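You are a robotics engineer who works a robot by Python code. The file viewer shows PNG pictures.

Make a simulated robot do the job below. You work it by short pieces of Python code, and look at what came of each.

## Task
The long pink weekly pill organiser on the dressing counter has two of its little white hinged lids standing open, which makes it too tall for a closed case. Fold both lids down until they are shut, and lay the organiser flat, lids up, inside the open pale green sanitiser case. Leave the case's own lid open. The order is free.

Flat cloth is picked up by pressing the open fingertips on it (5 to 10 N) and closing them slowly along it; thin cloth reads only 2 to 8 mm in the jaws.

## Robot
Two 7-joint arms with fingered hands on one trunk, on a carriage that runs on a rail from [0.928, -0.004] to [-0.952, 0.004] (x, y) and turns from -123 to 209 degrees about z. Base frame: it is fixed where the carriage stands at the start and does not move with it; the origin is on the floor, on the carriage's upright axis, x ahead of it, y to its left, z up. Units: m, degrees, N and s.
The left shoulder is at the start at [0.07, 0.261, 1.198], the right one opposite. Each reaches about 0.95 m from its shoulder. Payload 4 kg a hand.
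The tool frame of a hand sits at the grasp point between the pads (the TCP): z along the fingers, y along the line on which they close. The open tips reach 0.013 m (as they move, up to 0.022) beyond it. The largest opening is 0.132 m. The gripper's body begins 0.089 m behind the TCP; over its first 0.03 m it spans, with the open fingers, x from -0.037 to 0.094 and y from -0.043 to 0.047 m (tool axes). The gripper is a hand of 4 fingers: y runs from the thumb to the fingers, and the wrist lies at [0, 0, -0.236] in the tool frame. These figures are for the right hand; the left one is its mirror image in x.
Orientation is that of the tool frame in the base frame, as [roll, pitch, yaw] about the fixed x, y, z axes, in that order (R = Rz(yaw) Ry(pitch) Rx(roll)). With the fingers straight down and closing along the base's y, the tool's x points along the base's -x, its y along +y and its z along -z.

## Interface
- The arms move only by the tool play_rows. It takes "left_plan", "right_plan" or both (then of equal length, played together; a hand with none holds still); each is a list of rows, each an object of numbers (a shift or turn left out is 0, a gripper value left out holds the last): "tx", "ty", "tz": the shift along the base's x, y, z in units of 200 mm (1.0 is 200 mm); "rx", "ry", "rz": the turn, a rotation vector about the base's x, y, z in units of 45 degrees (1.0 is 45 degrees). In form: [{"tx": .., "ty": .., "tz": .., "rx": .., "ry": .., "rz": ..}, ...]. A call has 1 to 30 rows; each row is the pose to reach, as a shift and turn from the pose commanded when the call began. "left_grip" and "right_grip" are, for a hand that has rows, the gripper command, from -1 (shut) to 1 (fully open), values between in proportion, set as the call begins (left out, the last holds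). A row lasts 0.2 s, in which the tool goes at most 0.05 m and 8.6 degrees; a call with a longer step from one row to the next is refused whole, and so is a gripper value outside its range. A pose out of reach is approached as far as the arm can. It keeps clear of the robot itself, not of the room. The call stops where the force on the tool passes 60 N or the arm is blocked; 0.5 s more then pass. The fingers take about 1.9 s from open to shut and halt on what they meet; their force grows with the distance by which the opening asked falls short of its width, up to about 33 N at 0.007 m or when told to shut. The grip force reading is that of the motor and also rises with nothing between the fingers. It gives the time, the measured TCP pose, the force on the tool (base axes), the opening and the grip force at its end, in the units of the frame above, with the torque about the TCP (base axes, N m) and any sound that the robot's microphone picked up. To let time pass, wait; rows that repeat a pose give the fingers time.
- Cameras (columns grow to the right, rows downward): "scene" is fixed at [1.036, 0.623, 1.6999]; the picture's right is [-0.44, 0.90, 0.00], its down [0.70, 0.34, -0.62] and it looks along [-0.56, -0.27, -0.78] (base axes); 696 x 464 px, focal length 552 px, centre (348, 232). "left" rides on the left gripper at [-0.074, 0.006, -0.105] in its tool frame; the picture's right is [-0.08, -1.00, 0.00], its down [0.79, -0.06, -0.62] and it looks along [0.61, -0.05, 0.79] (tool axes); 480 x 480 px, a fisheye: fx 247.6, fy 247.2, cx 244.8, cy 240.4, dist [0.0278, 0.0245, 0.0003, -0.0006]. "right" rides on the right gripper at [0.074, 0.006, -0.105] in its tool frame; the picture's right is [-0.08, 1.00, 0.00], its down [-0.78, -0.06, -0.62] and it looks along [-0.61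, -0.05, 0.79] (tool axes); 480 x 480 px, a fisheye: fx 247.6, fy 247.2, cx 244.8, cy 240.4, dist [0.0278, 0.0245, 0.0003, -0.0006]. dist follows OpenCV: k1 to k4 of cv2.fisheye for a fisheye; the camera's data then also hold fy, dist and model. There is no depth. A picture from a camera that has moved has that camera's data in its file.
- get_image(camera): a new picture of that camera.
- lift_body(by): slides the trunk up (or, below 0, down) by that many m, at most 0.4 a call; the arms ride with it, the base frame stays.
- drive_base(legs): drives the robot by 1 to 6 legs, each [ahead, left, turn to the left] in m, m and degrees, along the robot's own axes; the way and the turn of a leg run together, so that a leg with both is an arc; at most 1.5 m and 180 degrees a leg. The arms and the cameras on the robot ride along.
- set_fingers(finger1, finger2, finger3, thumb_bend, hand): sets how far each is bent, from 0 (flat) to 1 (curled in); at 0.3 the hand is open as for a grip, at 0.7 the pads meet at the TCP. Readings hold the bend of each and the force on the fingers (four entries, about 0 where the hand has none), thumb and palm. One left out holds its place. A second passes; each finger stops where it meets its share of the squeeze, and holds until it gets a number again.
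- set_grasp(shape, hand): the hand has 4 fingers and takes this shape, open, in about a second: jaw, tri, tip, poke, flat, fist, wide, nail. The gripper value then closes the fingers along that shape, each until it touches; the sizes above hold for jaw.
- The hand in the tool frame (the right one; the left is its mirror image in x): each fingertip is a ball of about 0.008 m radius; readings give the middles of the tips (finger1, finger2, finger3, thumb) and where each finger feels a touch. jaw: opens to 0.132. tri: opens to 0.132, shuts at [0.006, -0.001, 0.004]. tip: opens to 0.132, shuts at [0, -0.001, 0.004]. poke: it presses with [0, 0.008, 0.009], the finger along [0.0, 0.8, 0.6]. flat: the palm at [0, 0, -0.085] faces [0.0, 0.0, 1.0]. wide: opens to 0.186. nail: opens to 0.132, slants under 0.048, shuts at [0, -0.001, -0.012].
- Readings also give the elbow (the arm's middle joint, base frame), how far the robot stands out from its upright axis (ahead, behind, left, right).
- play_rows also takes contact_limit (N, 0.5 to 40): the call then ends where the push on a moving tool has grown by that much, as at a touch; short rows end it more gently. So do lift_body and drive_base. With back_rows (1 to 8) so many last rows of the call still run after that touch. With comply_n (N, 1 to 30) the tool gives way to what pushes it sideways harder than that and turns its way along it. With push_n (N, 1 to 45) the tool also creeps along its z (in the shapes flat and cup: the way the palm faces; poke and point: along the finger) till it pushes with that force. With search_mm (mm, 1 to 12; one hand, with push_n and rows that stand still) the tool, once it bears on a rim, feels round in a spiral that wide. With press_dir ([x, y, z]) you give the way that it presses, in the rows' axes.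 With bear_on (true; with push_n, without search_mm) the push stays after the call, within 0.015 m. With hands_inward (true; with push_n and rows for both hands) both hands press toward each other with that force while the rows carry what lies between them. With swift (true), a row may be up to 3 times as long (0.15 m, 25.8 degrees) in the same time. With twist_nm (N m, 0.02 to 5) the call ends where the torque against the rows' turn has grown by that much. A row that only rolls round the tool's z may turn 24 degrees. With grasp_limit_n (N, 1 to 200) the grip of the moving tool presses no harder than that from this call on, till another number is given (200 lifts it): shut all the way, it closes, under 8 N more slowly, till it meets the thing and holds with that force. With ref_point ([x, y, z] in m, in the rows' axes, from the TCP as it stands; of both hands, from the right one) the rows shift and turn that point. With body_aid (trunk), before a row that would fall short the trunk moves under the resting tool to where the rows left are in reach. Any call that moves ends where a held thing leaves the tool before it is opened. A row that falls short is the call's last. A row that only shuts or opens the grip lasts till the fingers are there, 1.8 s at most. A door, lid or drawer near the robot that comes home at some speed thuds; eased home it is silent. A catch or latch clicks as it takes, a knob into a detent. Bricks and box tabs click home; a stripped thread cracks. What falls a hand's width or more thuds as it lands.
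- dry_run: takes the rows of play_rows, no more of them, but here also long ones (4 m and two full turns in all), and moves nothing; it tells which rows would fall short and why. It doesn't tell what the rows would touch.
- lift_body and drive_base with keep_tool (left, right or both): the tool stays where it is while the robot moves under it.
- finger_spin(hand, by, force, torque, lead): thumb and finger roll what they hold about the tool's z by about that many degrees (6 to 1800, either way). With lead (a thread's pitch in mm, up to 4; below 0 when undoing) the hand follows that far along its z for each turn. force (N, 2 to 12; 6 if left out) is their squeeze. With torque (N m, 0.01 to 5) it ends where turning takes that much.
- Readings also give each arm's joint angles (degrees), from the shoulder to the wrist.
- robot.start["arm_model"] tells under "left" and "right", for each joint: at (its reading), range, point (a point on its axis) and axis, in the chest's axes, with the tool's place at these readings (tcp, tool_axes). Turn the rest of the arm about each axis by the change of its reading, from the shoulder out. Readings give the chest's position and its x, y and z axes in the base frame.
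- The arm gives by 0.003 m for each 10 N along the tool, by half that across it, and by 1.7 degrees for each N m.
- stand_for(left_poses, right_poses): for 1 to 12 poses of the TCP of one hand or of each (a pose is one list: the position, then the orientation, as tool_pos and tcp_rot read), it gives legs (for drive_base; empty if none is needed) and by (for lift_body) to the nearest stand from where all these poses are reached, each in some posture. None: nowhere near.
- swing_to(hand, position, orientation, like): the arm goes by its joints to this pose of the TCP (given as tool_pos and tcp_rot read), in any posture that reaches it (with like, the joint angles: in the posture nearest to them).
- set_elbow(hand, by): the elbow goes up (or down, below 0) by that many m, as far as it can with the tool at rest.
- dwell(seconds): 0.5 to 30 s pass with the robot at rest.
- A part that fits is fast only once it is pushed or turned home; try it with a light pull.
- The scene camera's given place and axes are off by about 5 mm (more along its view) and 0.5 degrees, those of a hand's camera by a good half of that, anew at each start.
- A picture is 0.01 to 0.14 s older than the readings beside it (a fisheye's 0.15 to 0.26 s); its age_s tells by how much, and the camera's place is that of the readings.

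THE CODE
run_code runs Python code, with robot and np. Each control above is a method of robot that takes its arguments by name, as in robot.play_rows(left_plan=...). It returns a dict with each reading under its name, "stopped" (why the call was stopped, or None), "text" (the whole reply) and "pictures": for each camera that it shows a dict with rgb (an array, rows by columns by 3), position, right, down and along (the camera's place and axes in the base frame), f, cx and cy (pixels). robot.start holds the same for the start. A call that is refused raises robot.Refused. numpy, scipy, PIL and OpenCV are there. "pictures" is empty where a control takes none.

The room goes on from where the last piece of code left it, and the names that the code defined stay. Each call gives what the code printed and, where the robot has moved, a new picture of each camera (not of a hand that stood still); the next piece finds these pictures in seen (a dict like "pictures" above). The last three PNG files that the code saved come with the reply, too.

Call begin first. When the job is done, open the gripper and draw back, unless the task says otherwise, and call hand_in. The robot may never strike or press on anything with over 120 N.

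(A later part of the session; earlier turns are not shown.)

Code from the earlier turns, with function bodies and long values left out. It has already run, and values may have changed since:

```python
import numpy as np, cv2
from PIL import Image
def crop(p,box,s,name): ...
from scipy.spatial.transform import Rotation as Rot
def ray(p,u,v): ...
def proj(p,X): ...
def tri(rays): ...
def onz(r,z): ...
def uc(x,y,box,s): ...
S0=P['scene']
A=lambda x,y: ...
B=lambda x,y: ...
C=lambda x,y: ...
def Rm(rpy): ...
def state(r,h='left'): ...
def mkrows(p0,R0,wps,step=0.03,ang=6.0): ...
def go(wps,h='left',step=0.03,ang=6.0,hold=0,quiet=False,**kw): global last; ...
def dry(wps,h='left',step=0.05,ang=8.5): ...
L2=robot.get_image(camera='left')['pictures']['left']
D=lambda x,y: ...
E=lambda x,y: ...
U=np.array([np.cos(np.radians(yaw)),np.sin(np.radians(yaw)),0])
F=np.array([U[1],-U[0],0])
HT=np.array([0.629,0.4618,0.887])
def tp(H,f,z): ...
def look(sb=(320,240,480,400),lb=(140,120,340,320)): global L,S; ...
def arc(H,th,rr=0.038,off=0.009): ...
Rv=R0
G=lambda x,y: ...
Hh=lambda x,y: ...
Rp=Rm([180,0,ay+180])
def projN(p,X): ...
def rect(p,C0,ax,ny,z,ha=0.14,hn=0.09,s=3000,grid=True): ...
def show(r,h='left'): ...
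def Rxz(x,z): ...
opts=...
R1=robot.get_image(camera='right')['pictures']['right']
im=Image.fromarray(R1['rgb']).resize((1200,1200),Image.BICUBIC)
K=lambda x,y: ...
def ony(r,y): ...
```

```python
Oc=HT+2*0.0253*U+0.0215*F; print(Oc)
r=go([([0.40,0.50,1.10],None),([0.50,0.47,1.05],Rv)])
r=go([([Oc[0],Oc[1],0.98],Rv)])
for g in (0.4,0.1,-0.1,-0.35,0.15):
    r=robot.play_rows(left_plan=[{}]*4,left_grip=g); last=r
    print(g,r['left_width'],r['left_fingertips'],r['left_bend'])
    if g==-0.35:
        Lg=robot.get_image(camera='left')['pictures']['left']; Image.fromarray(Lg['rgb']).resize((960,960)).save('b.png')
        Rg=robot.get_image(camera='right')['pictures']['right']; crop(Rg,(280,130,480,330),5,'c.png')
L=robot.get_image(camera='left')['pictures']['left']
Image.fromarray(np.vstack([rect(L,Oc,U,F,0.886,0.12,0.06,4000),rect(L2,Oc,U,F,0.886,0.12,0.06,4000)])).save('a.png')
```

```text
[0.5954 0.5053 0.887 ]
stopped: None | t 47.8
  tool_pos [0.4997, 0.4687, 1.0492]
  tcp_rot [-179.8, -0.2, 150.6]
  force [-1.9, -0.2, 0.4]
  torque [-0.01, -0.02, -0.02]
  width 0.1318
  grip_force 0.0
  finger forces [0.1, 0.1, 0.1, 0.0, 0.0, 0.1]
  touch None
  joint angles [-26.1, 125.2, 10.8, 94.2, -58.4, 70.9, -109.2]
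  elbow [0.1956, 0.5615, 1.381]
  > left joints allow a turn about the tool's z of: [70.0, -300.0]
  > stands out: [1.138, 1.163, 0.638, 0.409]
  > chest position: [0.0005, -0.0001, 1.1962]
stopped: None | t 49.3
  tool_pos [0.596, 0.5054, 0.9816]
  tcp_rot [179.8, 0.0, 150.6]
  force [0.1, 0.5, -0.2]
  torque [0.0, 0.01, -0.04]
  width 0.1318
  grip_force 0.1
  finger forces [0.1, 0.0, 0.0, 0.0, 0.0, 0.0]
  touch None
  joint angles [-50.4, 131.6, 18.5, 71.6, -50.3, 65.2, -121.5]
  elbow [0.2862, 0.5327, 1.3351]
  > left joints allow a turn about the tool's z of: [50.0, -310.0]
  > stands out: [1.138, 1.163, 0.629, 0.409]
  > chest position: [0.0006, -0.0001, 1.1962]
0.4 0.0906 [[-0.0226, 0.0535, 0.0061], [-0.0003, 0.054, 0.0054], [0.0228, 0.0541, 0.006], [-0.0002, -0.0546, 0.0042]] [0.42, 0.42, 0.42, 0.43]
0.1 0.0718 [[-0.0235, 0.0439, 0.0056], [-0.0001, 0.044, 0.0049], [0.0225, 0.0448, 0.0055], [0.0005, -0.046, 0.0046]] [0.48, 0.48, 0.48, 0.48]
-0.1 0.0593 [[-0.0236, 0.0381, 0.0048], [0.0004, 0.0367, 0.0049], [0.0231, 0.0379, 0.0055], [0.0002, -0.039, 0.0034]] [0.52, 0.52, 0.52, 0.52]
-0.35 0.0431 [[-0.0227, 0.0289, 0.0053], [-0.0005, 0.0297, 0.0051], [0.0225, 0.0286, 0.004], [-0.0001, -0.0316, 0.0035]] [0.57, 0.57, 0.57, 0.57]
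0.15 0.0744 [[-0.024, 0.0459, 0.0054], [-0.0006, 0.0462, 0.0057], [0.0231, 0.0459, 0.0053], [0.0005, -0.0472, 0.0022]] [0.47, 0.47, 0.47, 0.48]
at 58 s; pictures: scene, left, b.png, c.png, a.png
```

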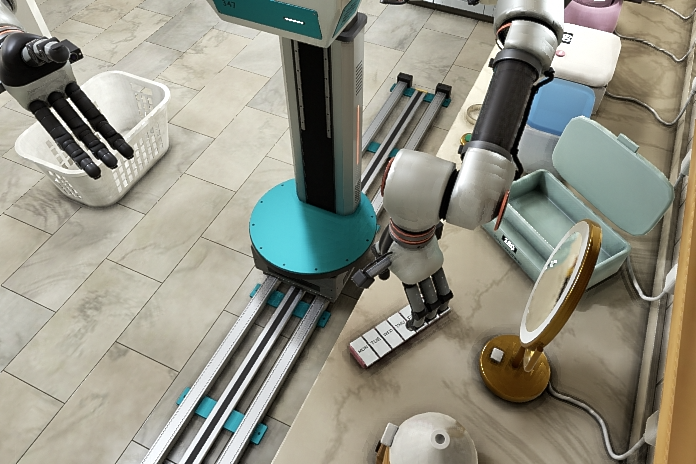

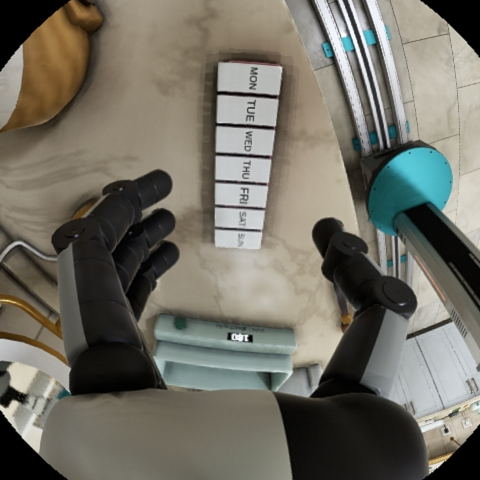

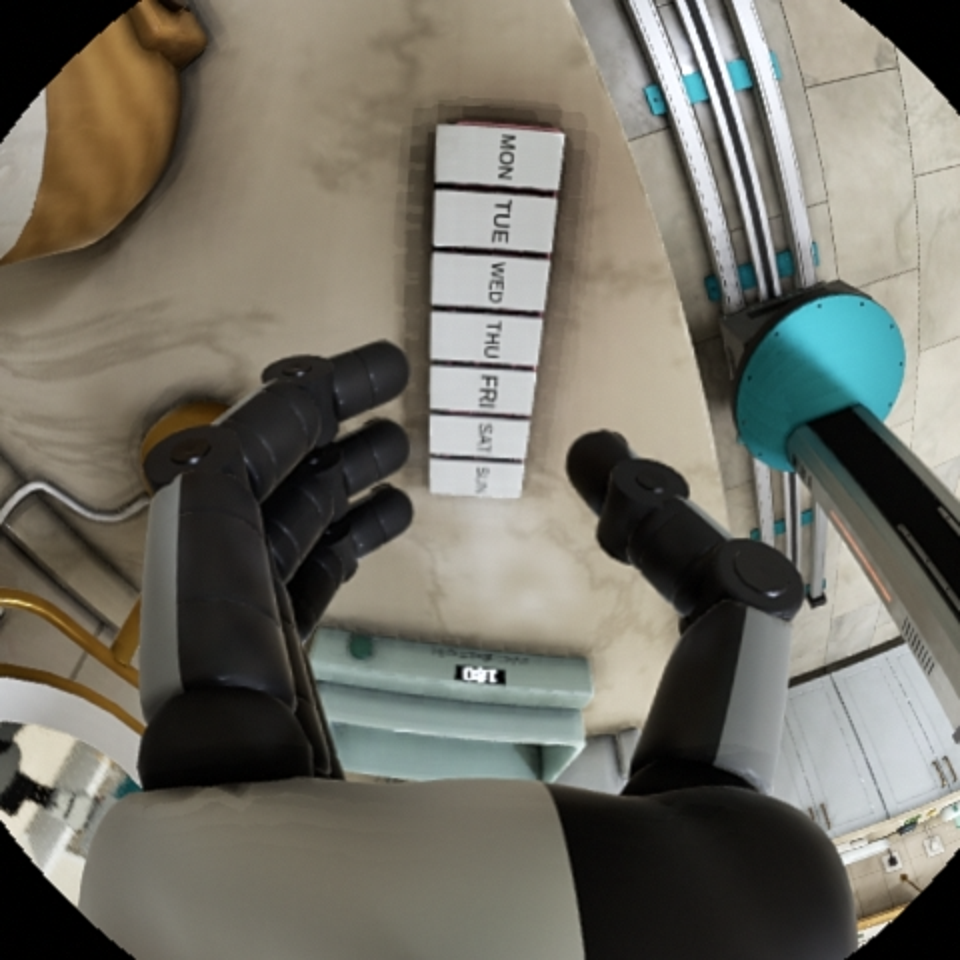

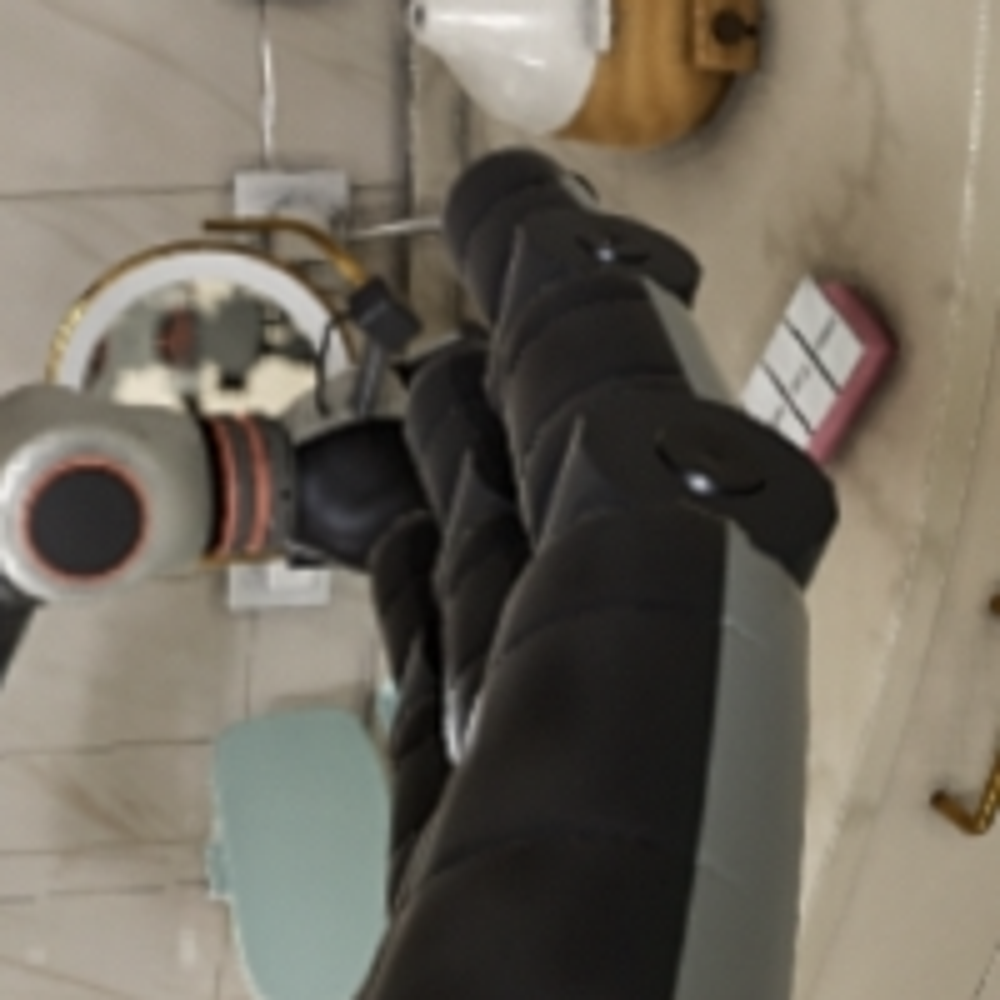

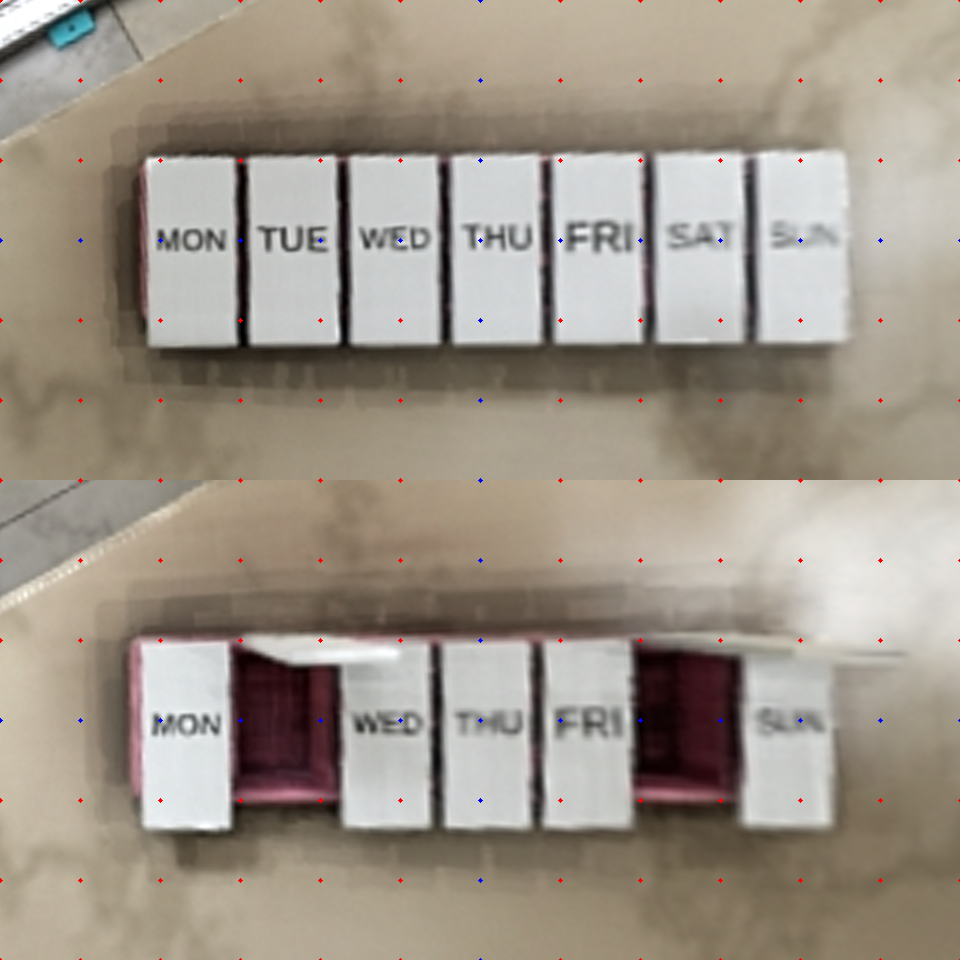

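```python
pt,Rt=state(last)
def tool_on_x(p,u,v,x):
    o,d=ray(p,u,v); o=Rt.inv().apply(o-pt); d=Rt.inv().apply(d); return o+d*(x-o[0])/d[0]
for n,uv,x in [('f1 pip',(180,460),-0.033),('f1 pip out',(143,465),-0.033),('f1 dip',(300,372),-0.033),('f1 dip out',(262,375),-0.033),('f1 tip',(378,372),-0.023),('th mcp',(760,575),-0.011),('th mcp out',(803,590),-0.011),('th ip',(650,487),-0.01),('th ip out',(690,490),-0.01),('th tip',(598,462),0)]:
    print(n,tool_on_x(Lg,uv[0]/2,uv[1]/2,x))
Oc2=Oc+0.003*U
r=go([([Oc2[0],Oc2[1],0.895],Rv)],step=0.015,contact_limit=4)
r=go([([Oc2[0],Oc2[1],0.862],Rv)],step=0.002,contact_limit=3)
look(lb=(100,60,400,360))
```

```text
f1 pip [-0.033   0.0497 -0.0506]
f1 pip out [-0.033   0.0558 -0.0524]
f1 dip [-0.033   0.0394 -0.0204]
f1 dip out [-0.033   0.0469 -0.022 ]
f1 tip [-0.023   0.0282  0.001 ]
th mcp [-0.011  -0.0523 -0.048 ]
th mcp out [-0.011  -0.0611 -0.0521]
th ip [-0.01   -0.0358 -0.0207]
th ip out [-0.01   -0.0459 -0.0209]
th tip [ 0.     -0.0297  0.002 ]
stopped: None | t 61.5
  tool_pos [0.5935, 0.5069, 0.8944]
  tcp_rot [-179.7, 0.2, 150.7]
  force [-0.7, 0.0, -0.7]
  torque [0.0, 0.01, -0.01]
  width 0.0744
  grip_force 0.1
  finger forces [0.0, 0.0, 0.1, 0.0, 0.0, 0.1]
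  touch None
  joint angles [-60.4, 131.0, 19.5, 70.9, -49.7, 56.5, -122.3]
  elbow [0.3038, 0.5346, 1.2991]
  > left joints allow a turn about the tool's z of: [50.0, -310.0]
  > stands out: [1.138, 1.163, 0.632, 0.409]
  > chest position: [0.0005, -0.0001, 1.1962]
stopped: stopped in row 13 (left hand): the force on the tool changed by as much as was asked; the commanded pose now lies on the row's line, as far along as the tool got | t 64.7
  tool_pos [0.5917, 0.5053, 0.8747]
  tcp_rot [180.0, -0.2, 150.7]
  force [0.5, -0.7, 0.9]
  torque [0.0, -0.03, -0.01]
  width 0.0746
  grip_force 0.2
  finger forces [0.3, 0.0, 0.0, 0.0, 0.0, 0.1]
  touch None
  joint angles [-63.0, 131.6, 19.5, 70.5, -49.7, 54.4, -122.1]
  elbow [0.3094, 0.5314, 1.2865]
  > left joints allow a turn about the tool's z of: [50.0, -310.0]
  > stands out: [1.138, 1.163, 0.629, 0.409]
  > chest position: [0.0002, -0.0002, 1.1962]
  > stopped in row 13 (left hand): the force on the tool changed by as much as was asked; the commanded pose now lies on the row's line, as far along as the tool got
at 65 s; pictures: scene, left, a.png, b.png
```

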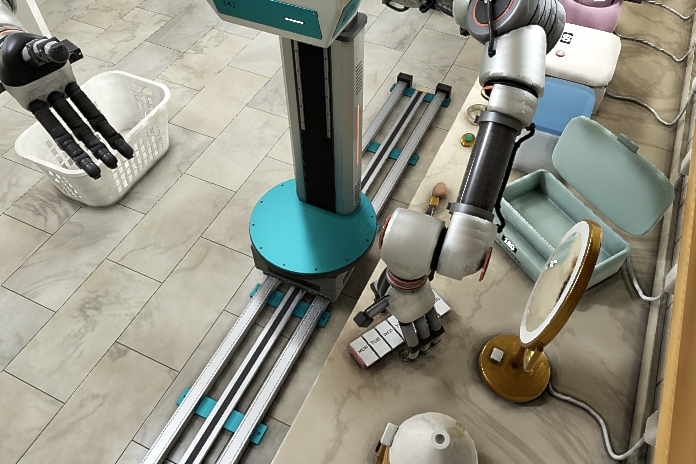

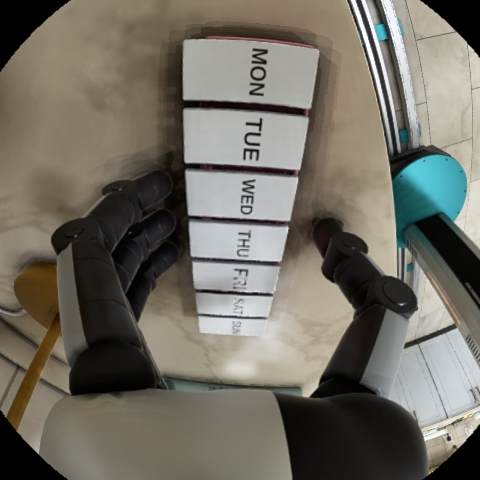

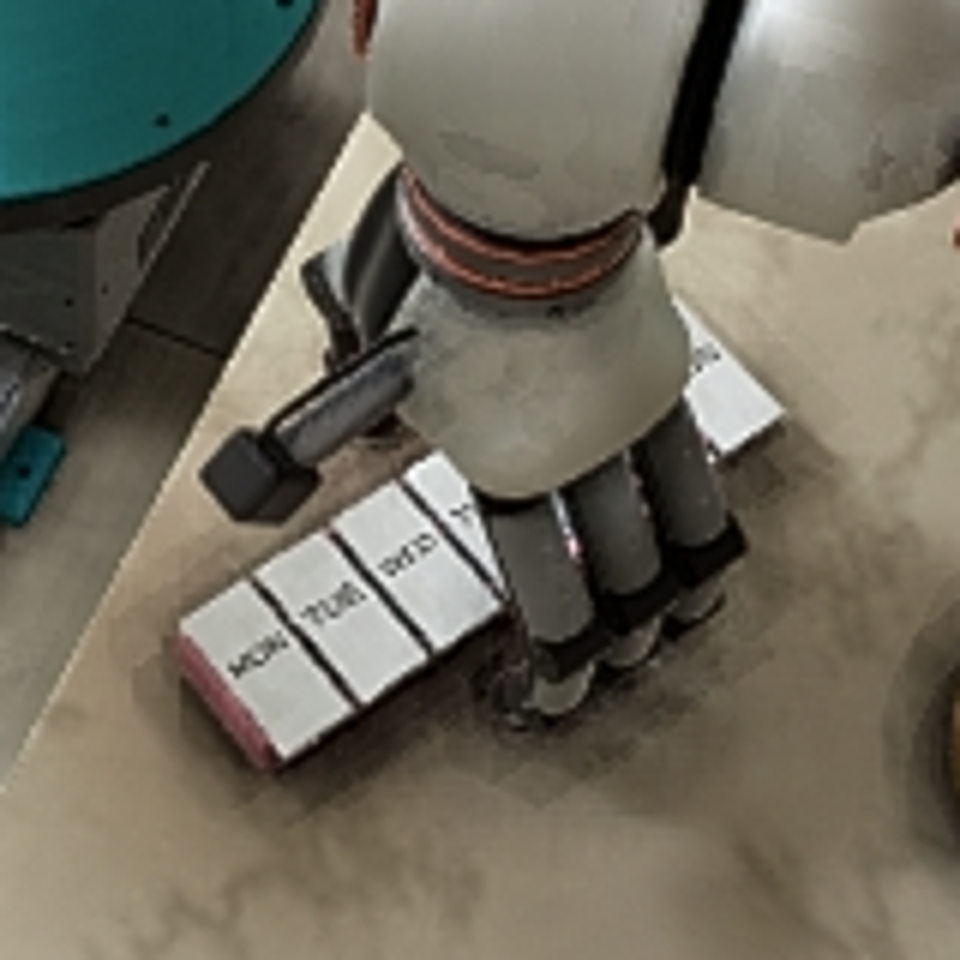

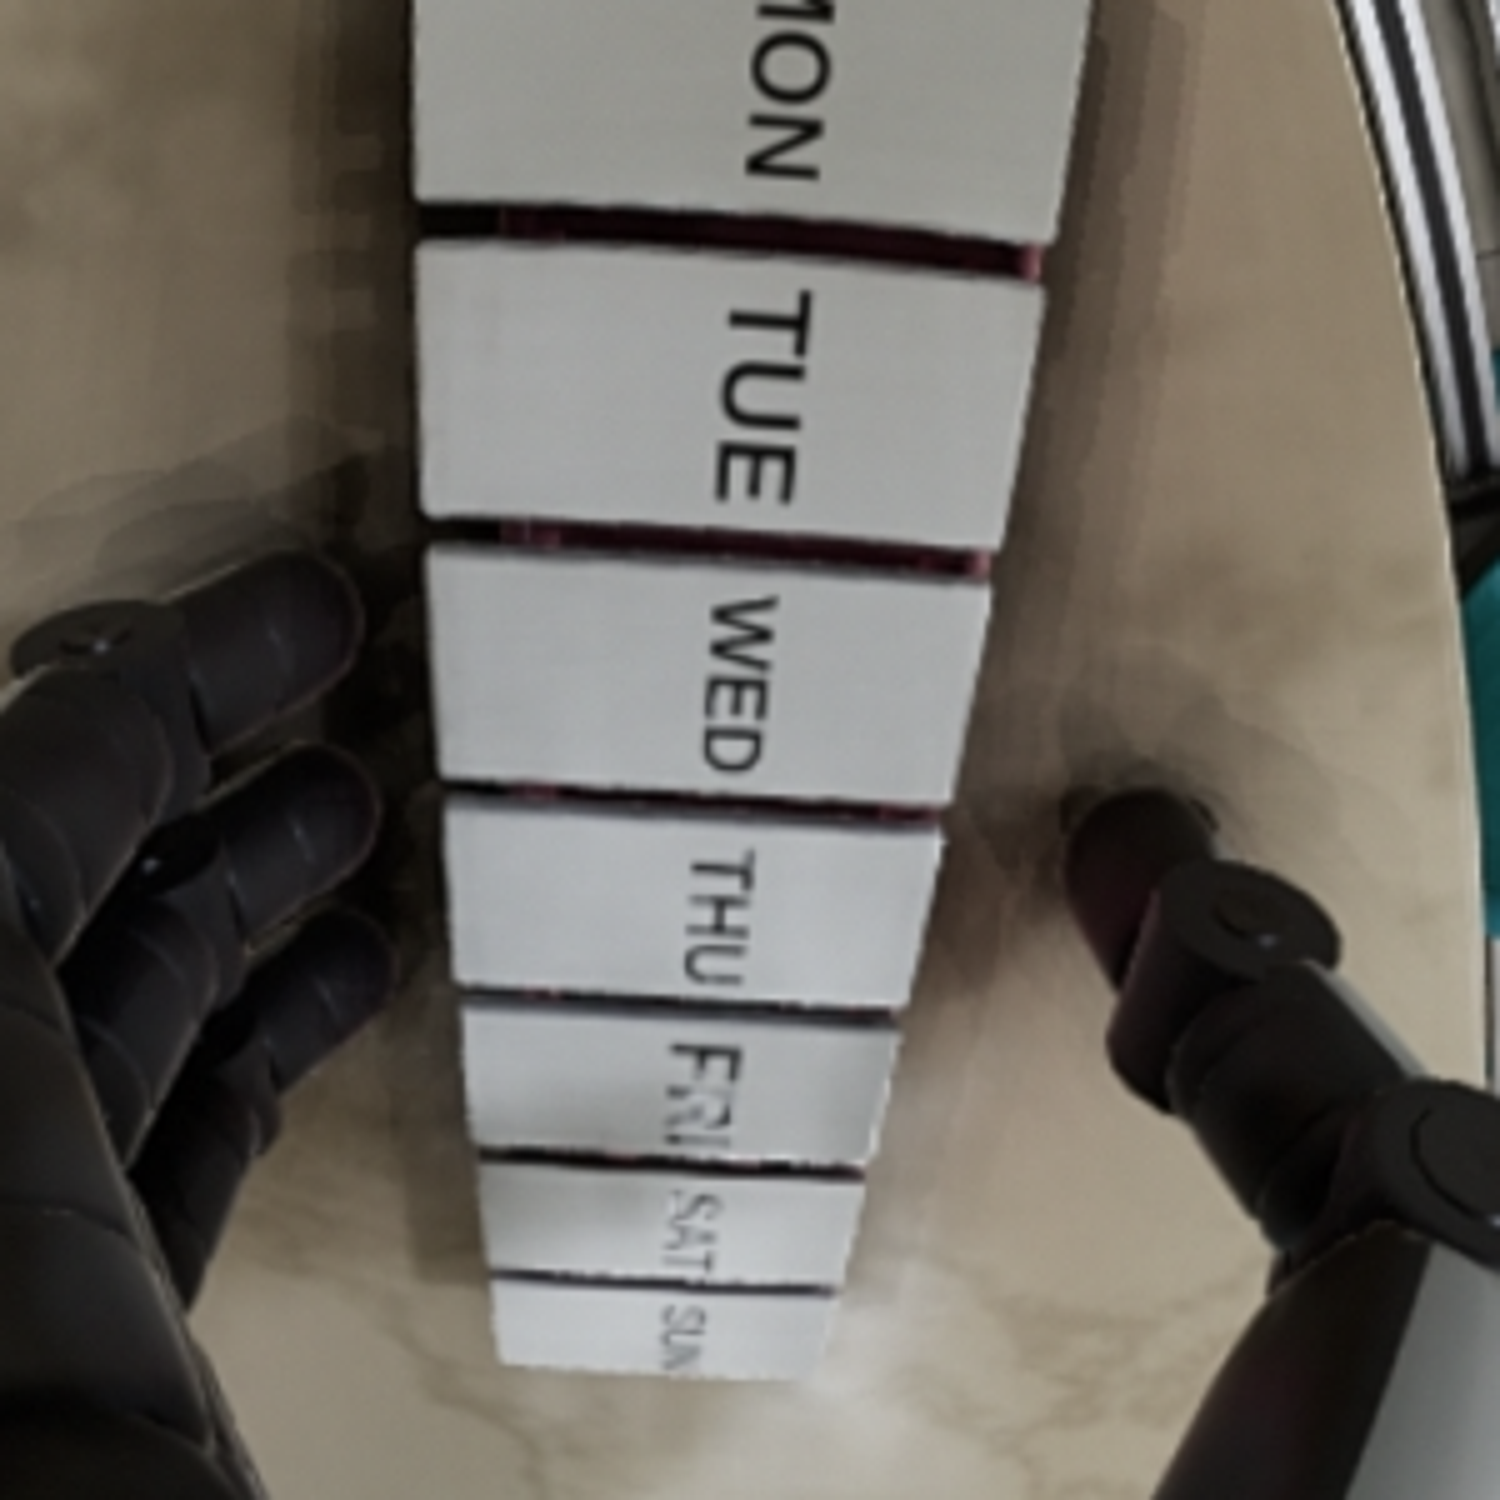

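```python
p=np.array([Oc2[0],Oc2[1],0.8772])+0.001*F
r=go([(p,Rv)],step=0.002,quiet=True)
r=robot.play_rows(left_plan=[{}]*8,left_grip=-1,grasp_limit_n=8); last=r; show(r); print(r['left_fingertips'])
look(lb=(100,20,400,360))
```

```text
stopped: None | t 68.7
  tool_pos [0.5927, 0.508, 0.876]
  tcp_rot [180.0, -0.2, 150.7]
  force [0.1, 0.0, -0.1]
  torque [0.02, -0.03, 0.01]
  width 0.0392
  grip_force 8.0
  finger forces [2.5, 2.5, 2.5, 0.0, 7.5, 0.0]
  touch [[-0.0228, 0.0224, 0.0035], [-0.001, 0.0217, 0.003], [0.0222, 0.0219, 0.0032], [-0.0003, -0.0214, 0.0031]]
  joint angles [-63.1, 131.6, 19.7, 69.8, -49.4, 54.9, -122.7]
  elbow [0.3116, 0.5332, 1.2833]
  > left joints allow a turn about the tool's z of: [50.0, -310.0]
  > stands out: [1.138, 1.163, 0.63, 0.409]
  > chest position: [0.0005, -0.0001, 1.1962]
[[-0.023, 0.0271, 0.0051], [-0.0003, 0.0271, 0.0047], [0.0226, 0.0273, 0.005], [0.0, -0.029, 0.0031]]
at 69 s; pictures: scene, left, a.png, b.png
```

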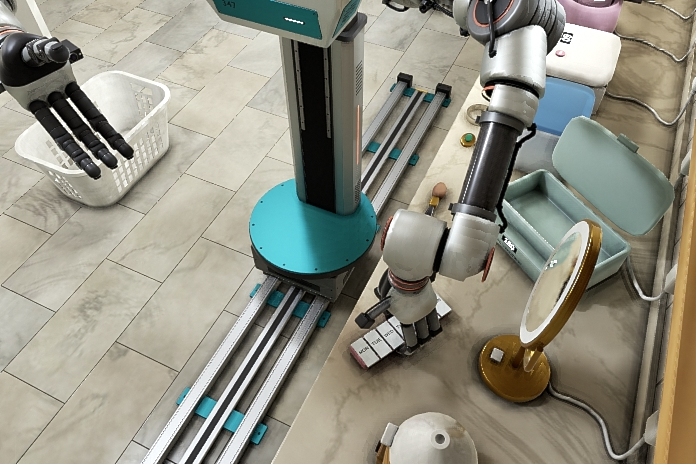

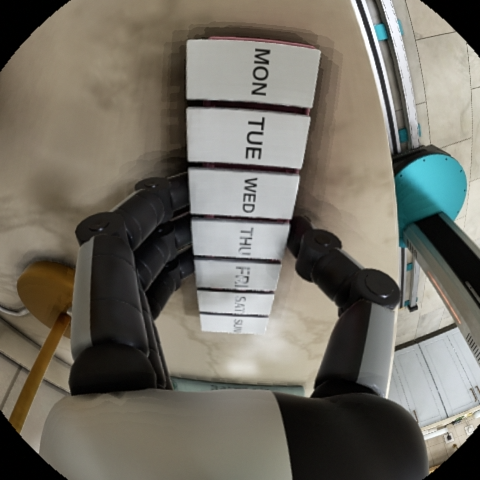

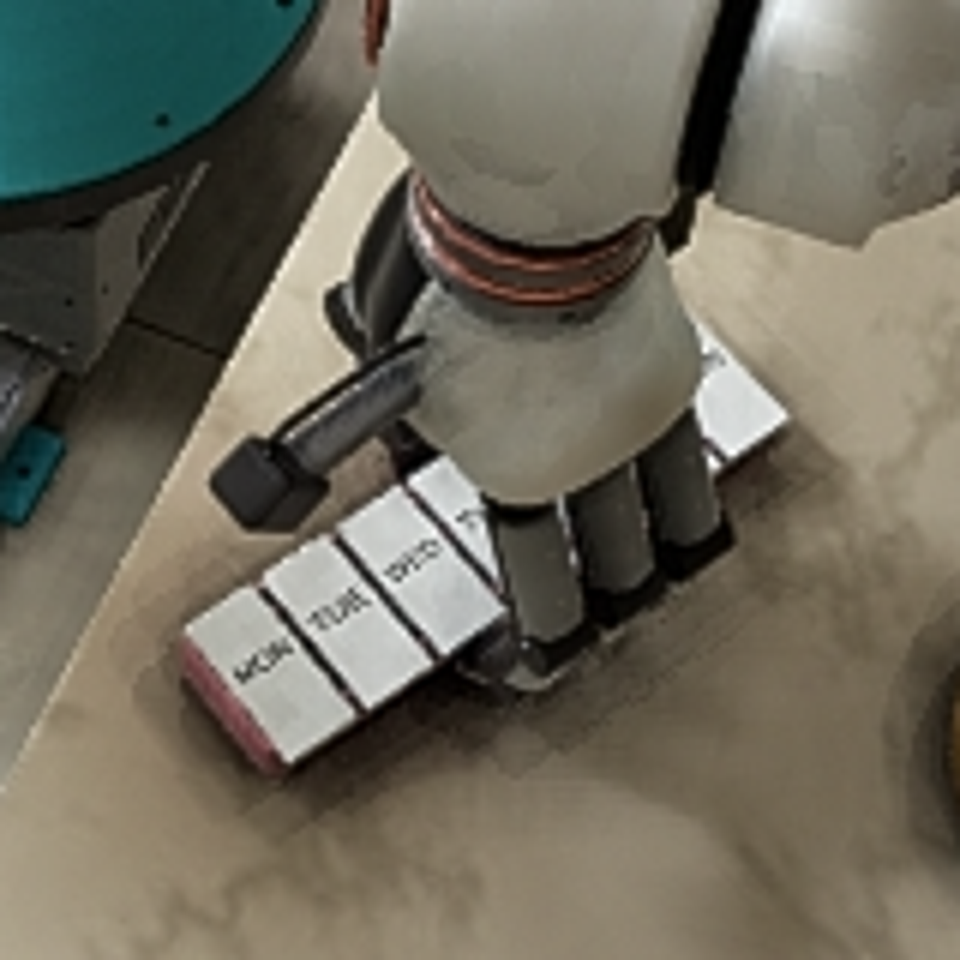

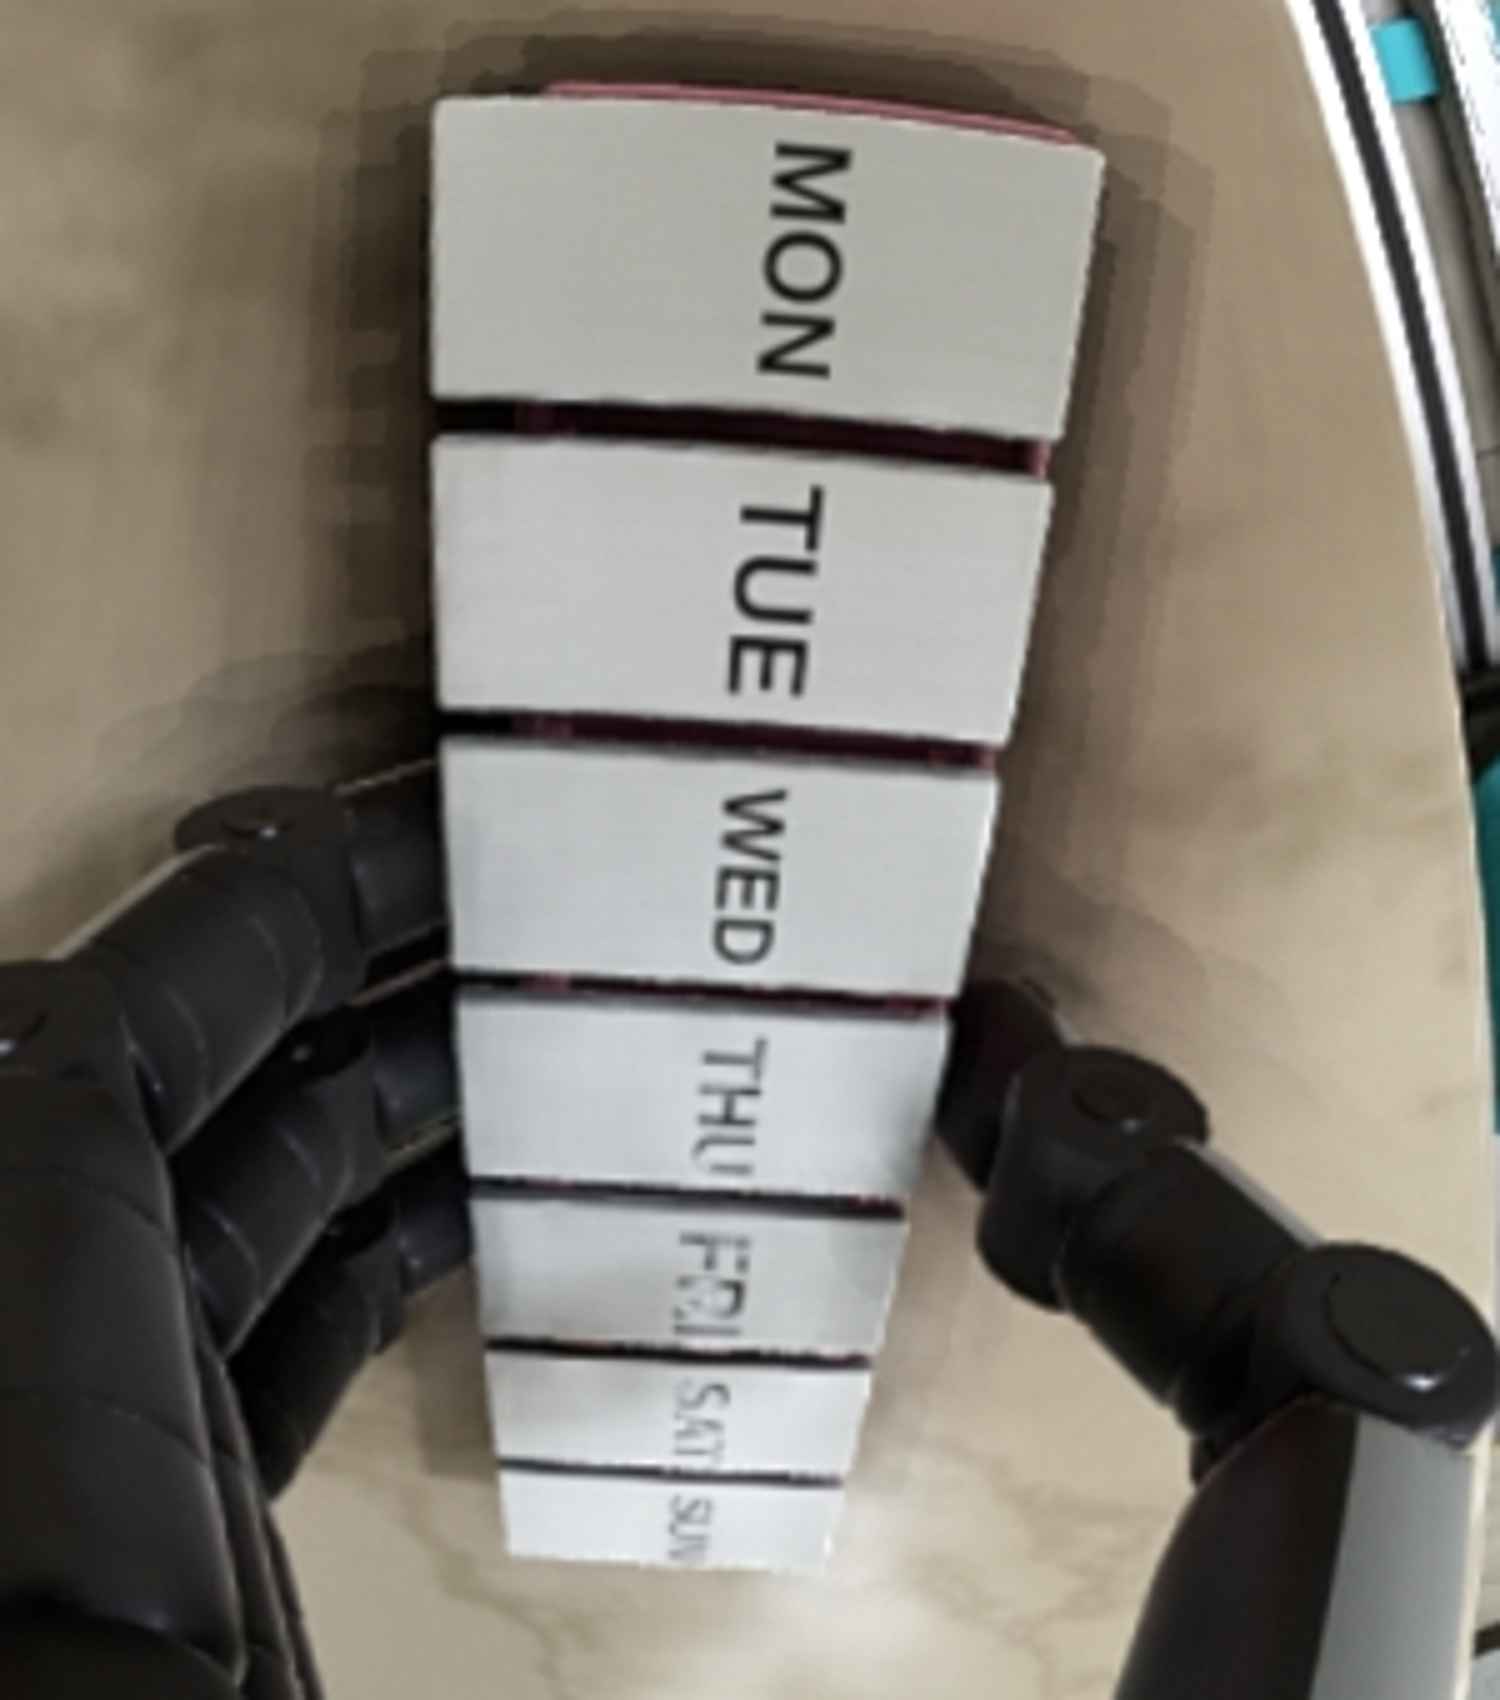

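```python
p,_=state(last); Lgr=L; pgr,Rgr=state(last)
r=go([(p+[0,0,0.02],Rv)],step=0.004)
r=go([(p+[0,0,0.11],Rv)],step=0.012)
look(lb=(100,20,400,360),sb=(320,200,480,400))
def rect_tool(L,r,zt=-0.010,ha=0.12,hn=0.07,s=4000):
    pt,Rt=state(r); c=pt+Rt.apply([0,0,zt])
    return rect(L,c,Rt.apply([1,0,0]),Rt.apply([0,1,0]),c[2],ha,hn,s)
Image.fromarray(np.vstack([rect_tool(Lgr,{'left_tool_pos':pgr,'left_tcp_rot':Rgr.as_euler('xyz',degrees=True)}),rect_tool(L,last)])).save('b.png')
```

```text
stopped: None | t 70.2
  tool_pos [0.5941, 0.5088, 0.8967]
  tcp_rot [-179.8, 0.2, 150.7]
  force [0.0, -0.1, -1.3]
  torque [-0.01, 0.0, -0.01]
  width 0.0392
  grip_force 7.6
  finger forces [2.5, 2.4, 2.5, 0.1, 7.5, 0.1]
  touch [[-0.0231, 0.0215, 0.0032], [0.0001, 0.0217, 0.003], [0.023, 0.021, 0.0029], [-0.0004, -0.0207, 0.0028]]
  joint angles [-60.3, 131.0, 19.4, 70.6, -49.6, 56.7, -122.6]
  elbow [0.3037, 0.533, 1.2975]
  > left joints allow a turn about the tool's z of: [50.0, -310.0]
  > stands out: [1.138, 1.163, 0.632, 0.409]
  > chest position: [0.0004, -0.0, 1.1962]
stopped: None | t 72.1
  tool_pos [0.5918, 0.5077, 0.9845]
  tcp_rot [-180.0, -0.2, 150.8]
  force [0.2, -0.5, -1.1]
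  torque [0.05, -0.04, -0.01]
  width 0.0392
  grip_force 8.0
  finger forces [2.6, 2.5, 2.4, 0.0, 7.6, 0.0]
  touch [[-0.0225, 0.0221, 0.0033], [-0.0001, 0.0223, 0.003], [0.0225, 0.0223, 0.0037], [0.0005, -0.0211, 0.003]]
  joint angles [-49.4, 131.2, 17.9, 72.0, -50.2, 65.7, -121.8]
  elbow [0.2805, 0.5353, 1.3371]
  > left joints allow a turn about the tool's z of: [50.0, -310.0]
  > stands out: [1.138, 1.163, 0.631, 0.409]
  > chest position: [0.0003, -0.0002, 1.1962]
at 72 s; pictures: scene, left, a.png, b.png
```

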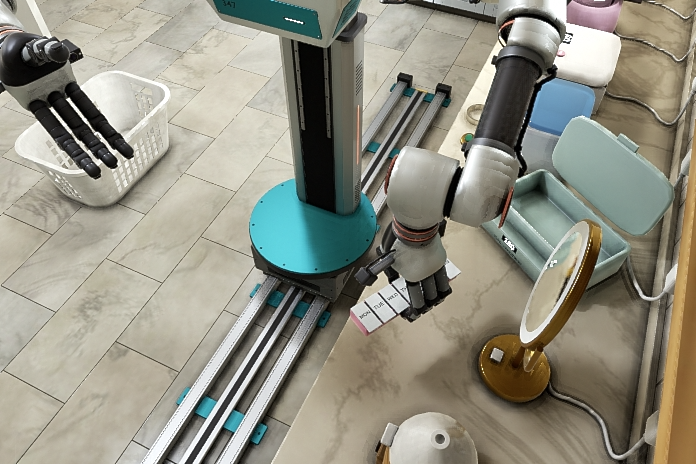

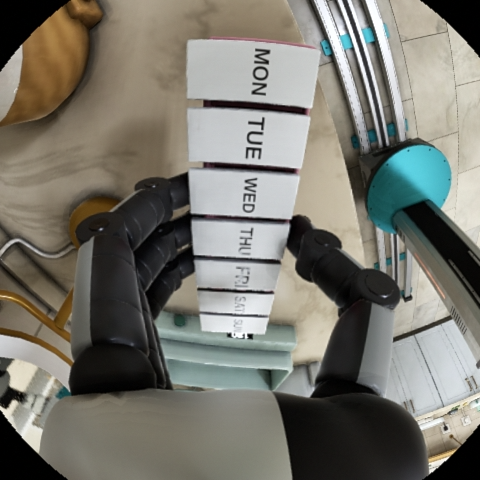

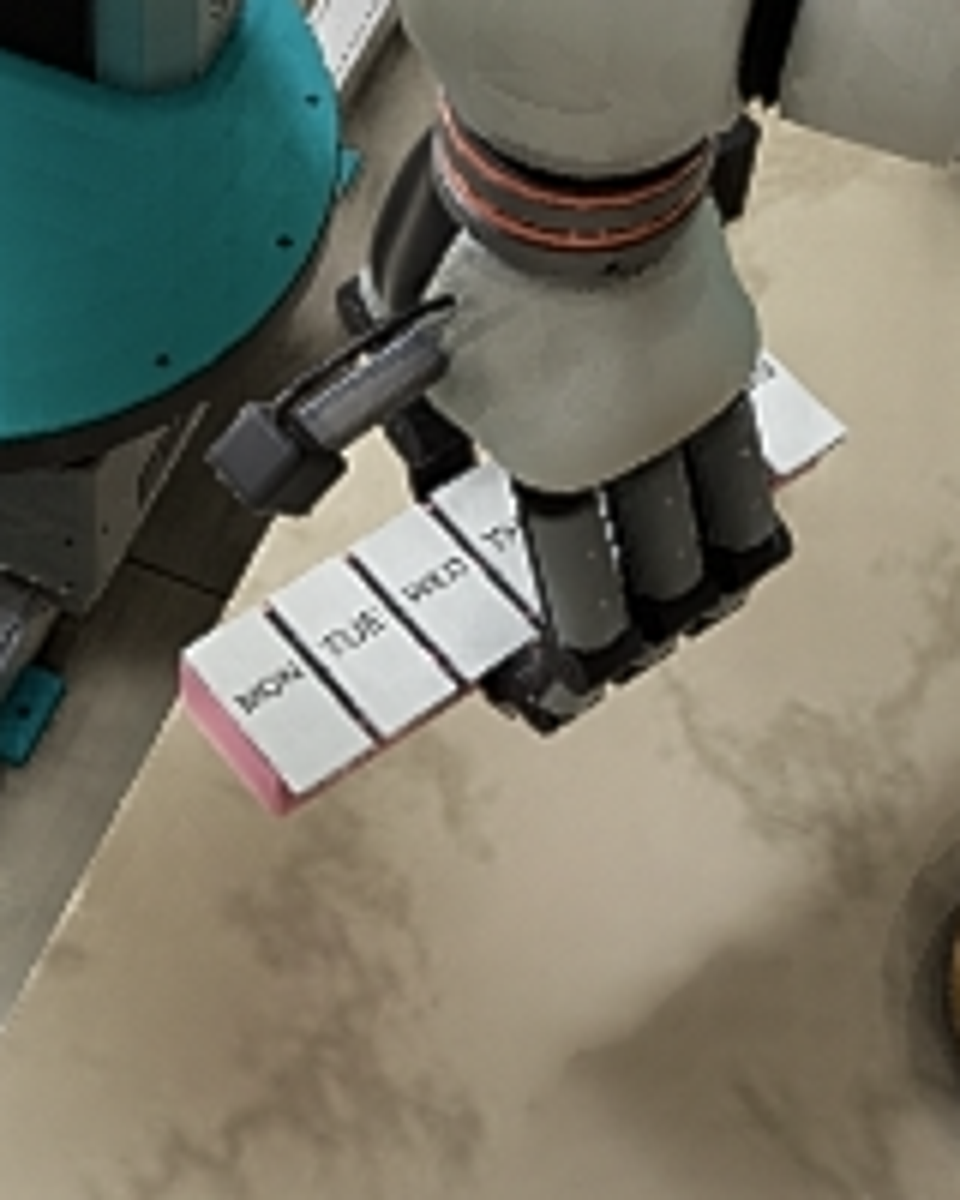

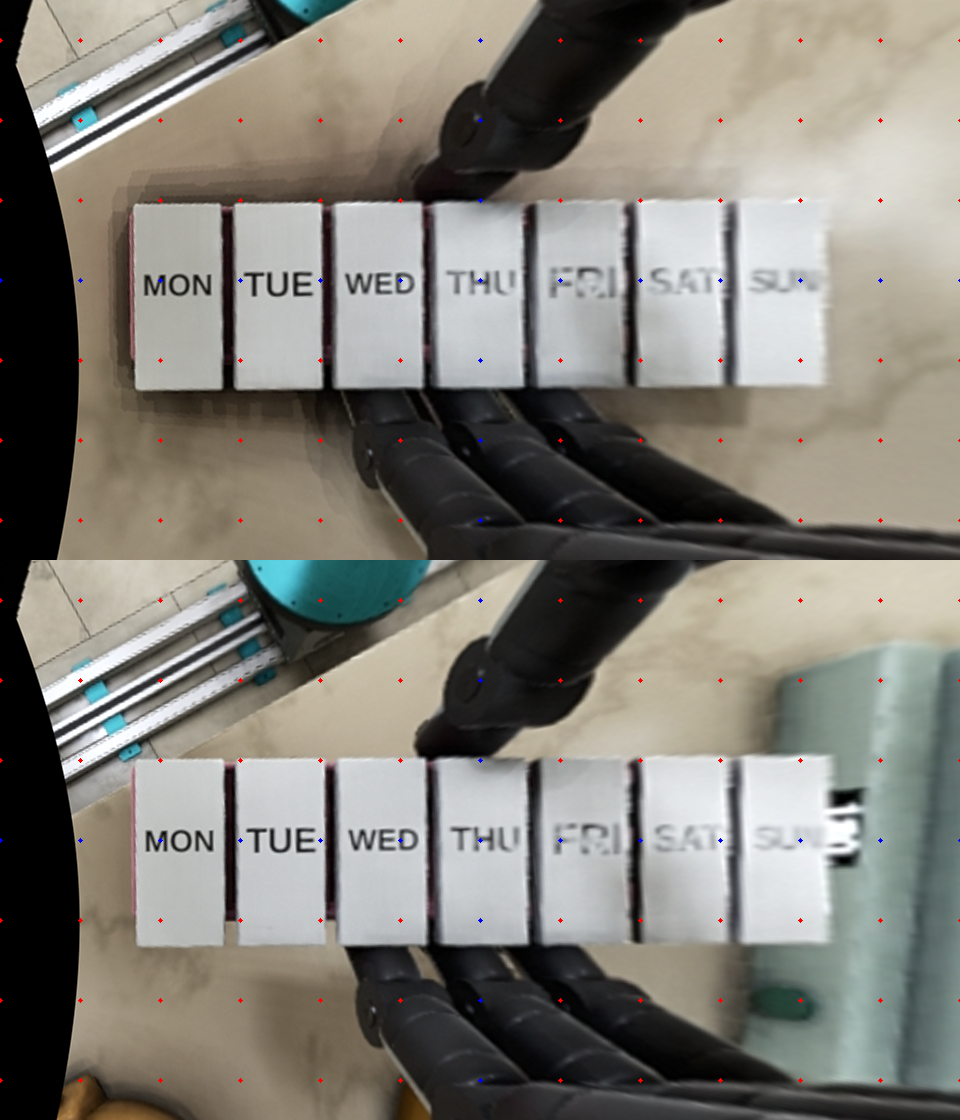

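```python
w=[([0.48,0.49,0.99],Rm([180,0,180])),([0.37,0.52,0.99],Rp),([0.335,0.59,0.99],Rp)]
dry(w+[([0.301,0.689,0.99],Rp),([0.301,0.689,0.915],Rp)])
r=go(w,step=0.018,ang=5)
look(sb=(420,60,696,330),lb=(60,0,360,300))
```

```text
every row is in reach
left fingertips at the last pose, as now bent (base frame): [[0.293, 0.724, 0.911], [0.279, 0.705, 0.911], [0.266, 0.686, 0.911], [0.325, 0.673, 0.913]]
stopped: None | t 77.1
  tool_pos [0.3359, 0.59, 0.992]
  tcp_rot [179.9, 0.4, -125.0]
  force [0.2, 0.3, -1.2]
  torque [-0.02, 0.0, 0.01]
  width 0.0391
  grip_force 8.0
  finger forces [2.6, 2.5, 2.5, 0.0, 7.3, 0.1]
  touch [[-0.023, 0.0218, 0.0031], [-0.0005, 0.0219, 0.0034], [0.0227, 0.0224, 0.0033], [-0.0004, -0.0216, 0.0027]]
  joint angles [11.3, 126.6, -44.3, 107.6, -58.8, 55.3, -45.3]
  elbow [0.0511, 0.5727, 1.4009]
  > left joints allow a turn about the tool's z of: [130.0, -250.0]
  > stands out: [1.138, 1.163, 0.697, 0.409]
  > chest position: [0.0003, 0.0001, 1.1958]
at 77 s; pictures: scene, left, a.png, b.png
```

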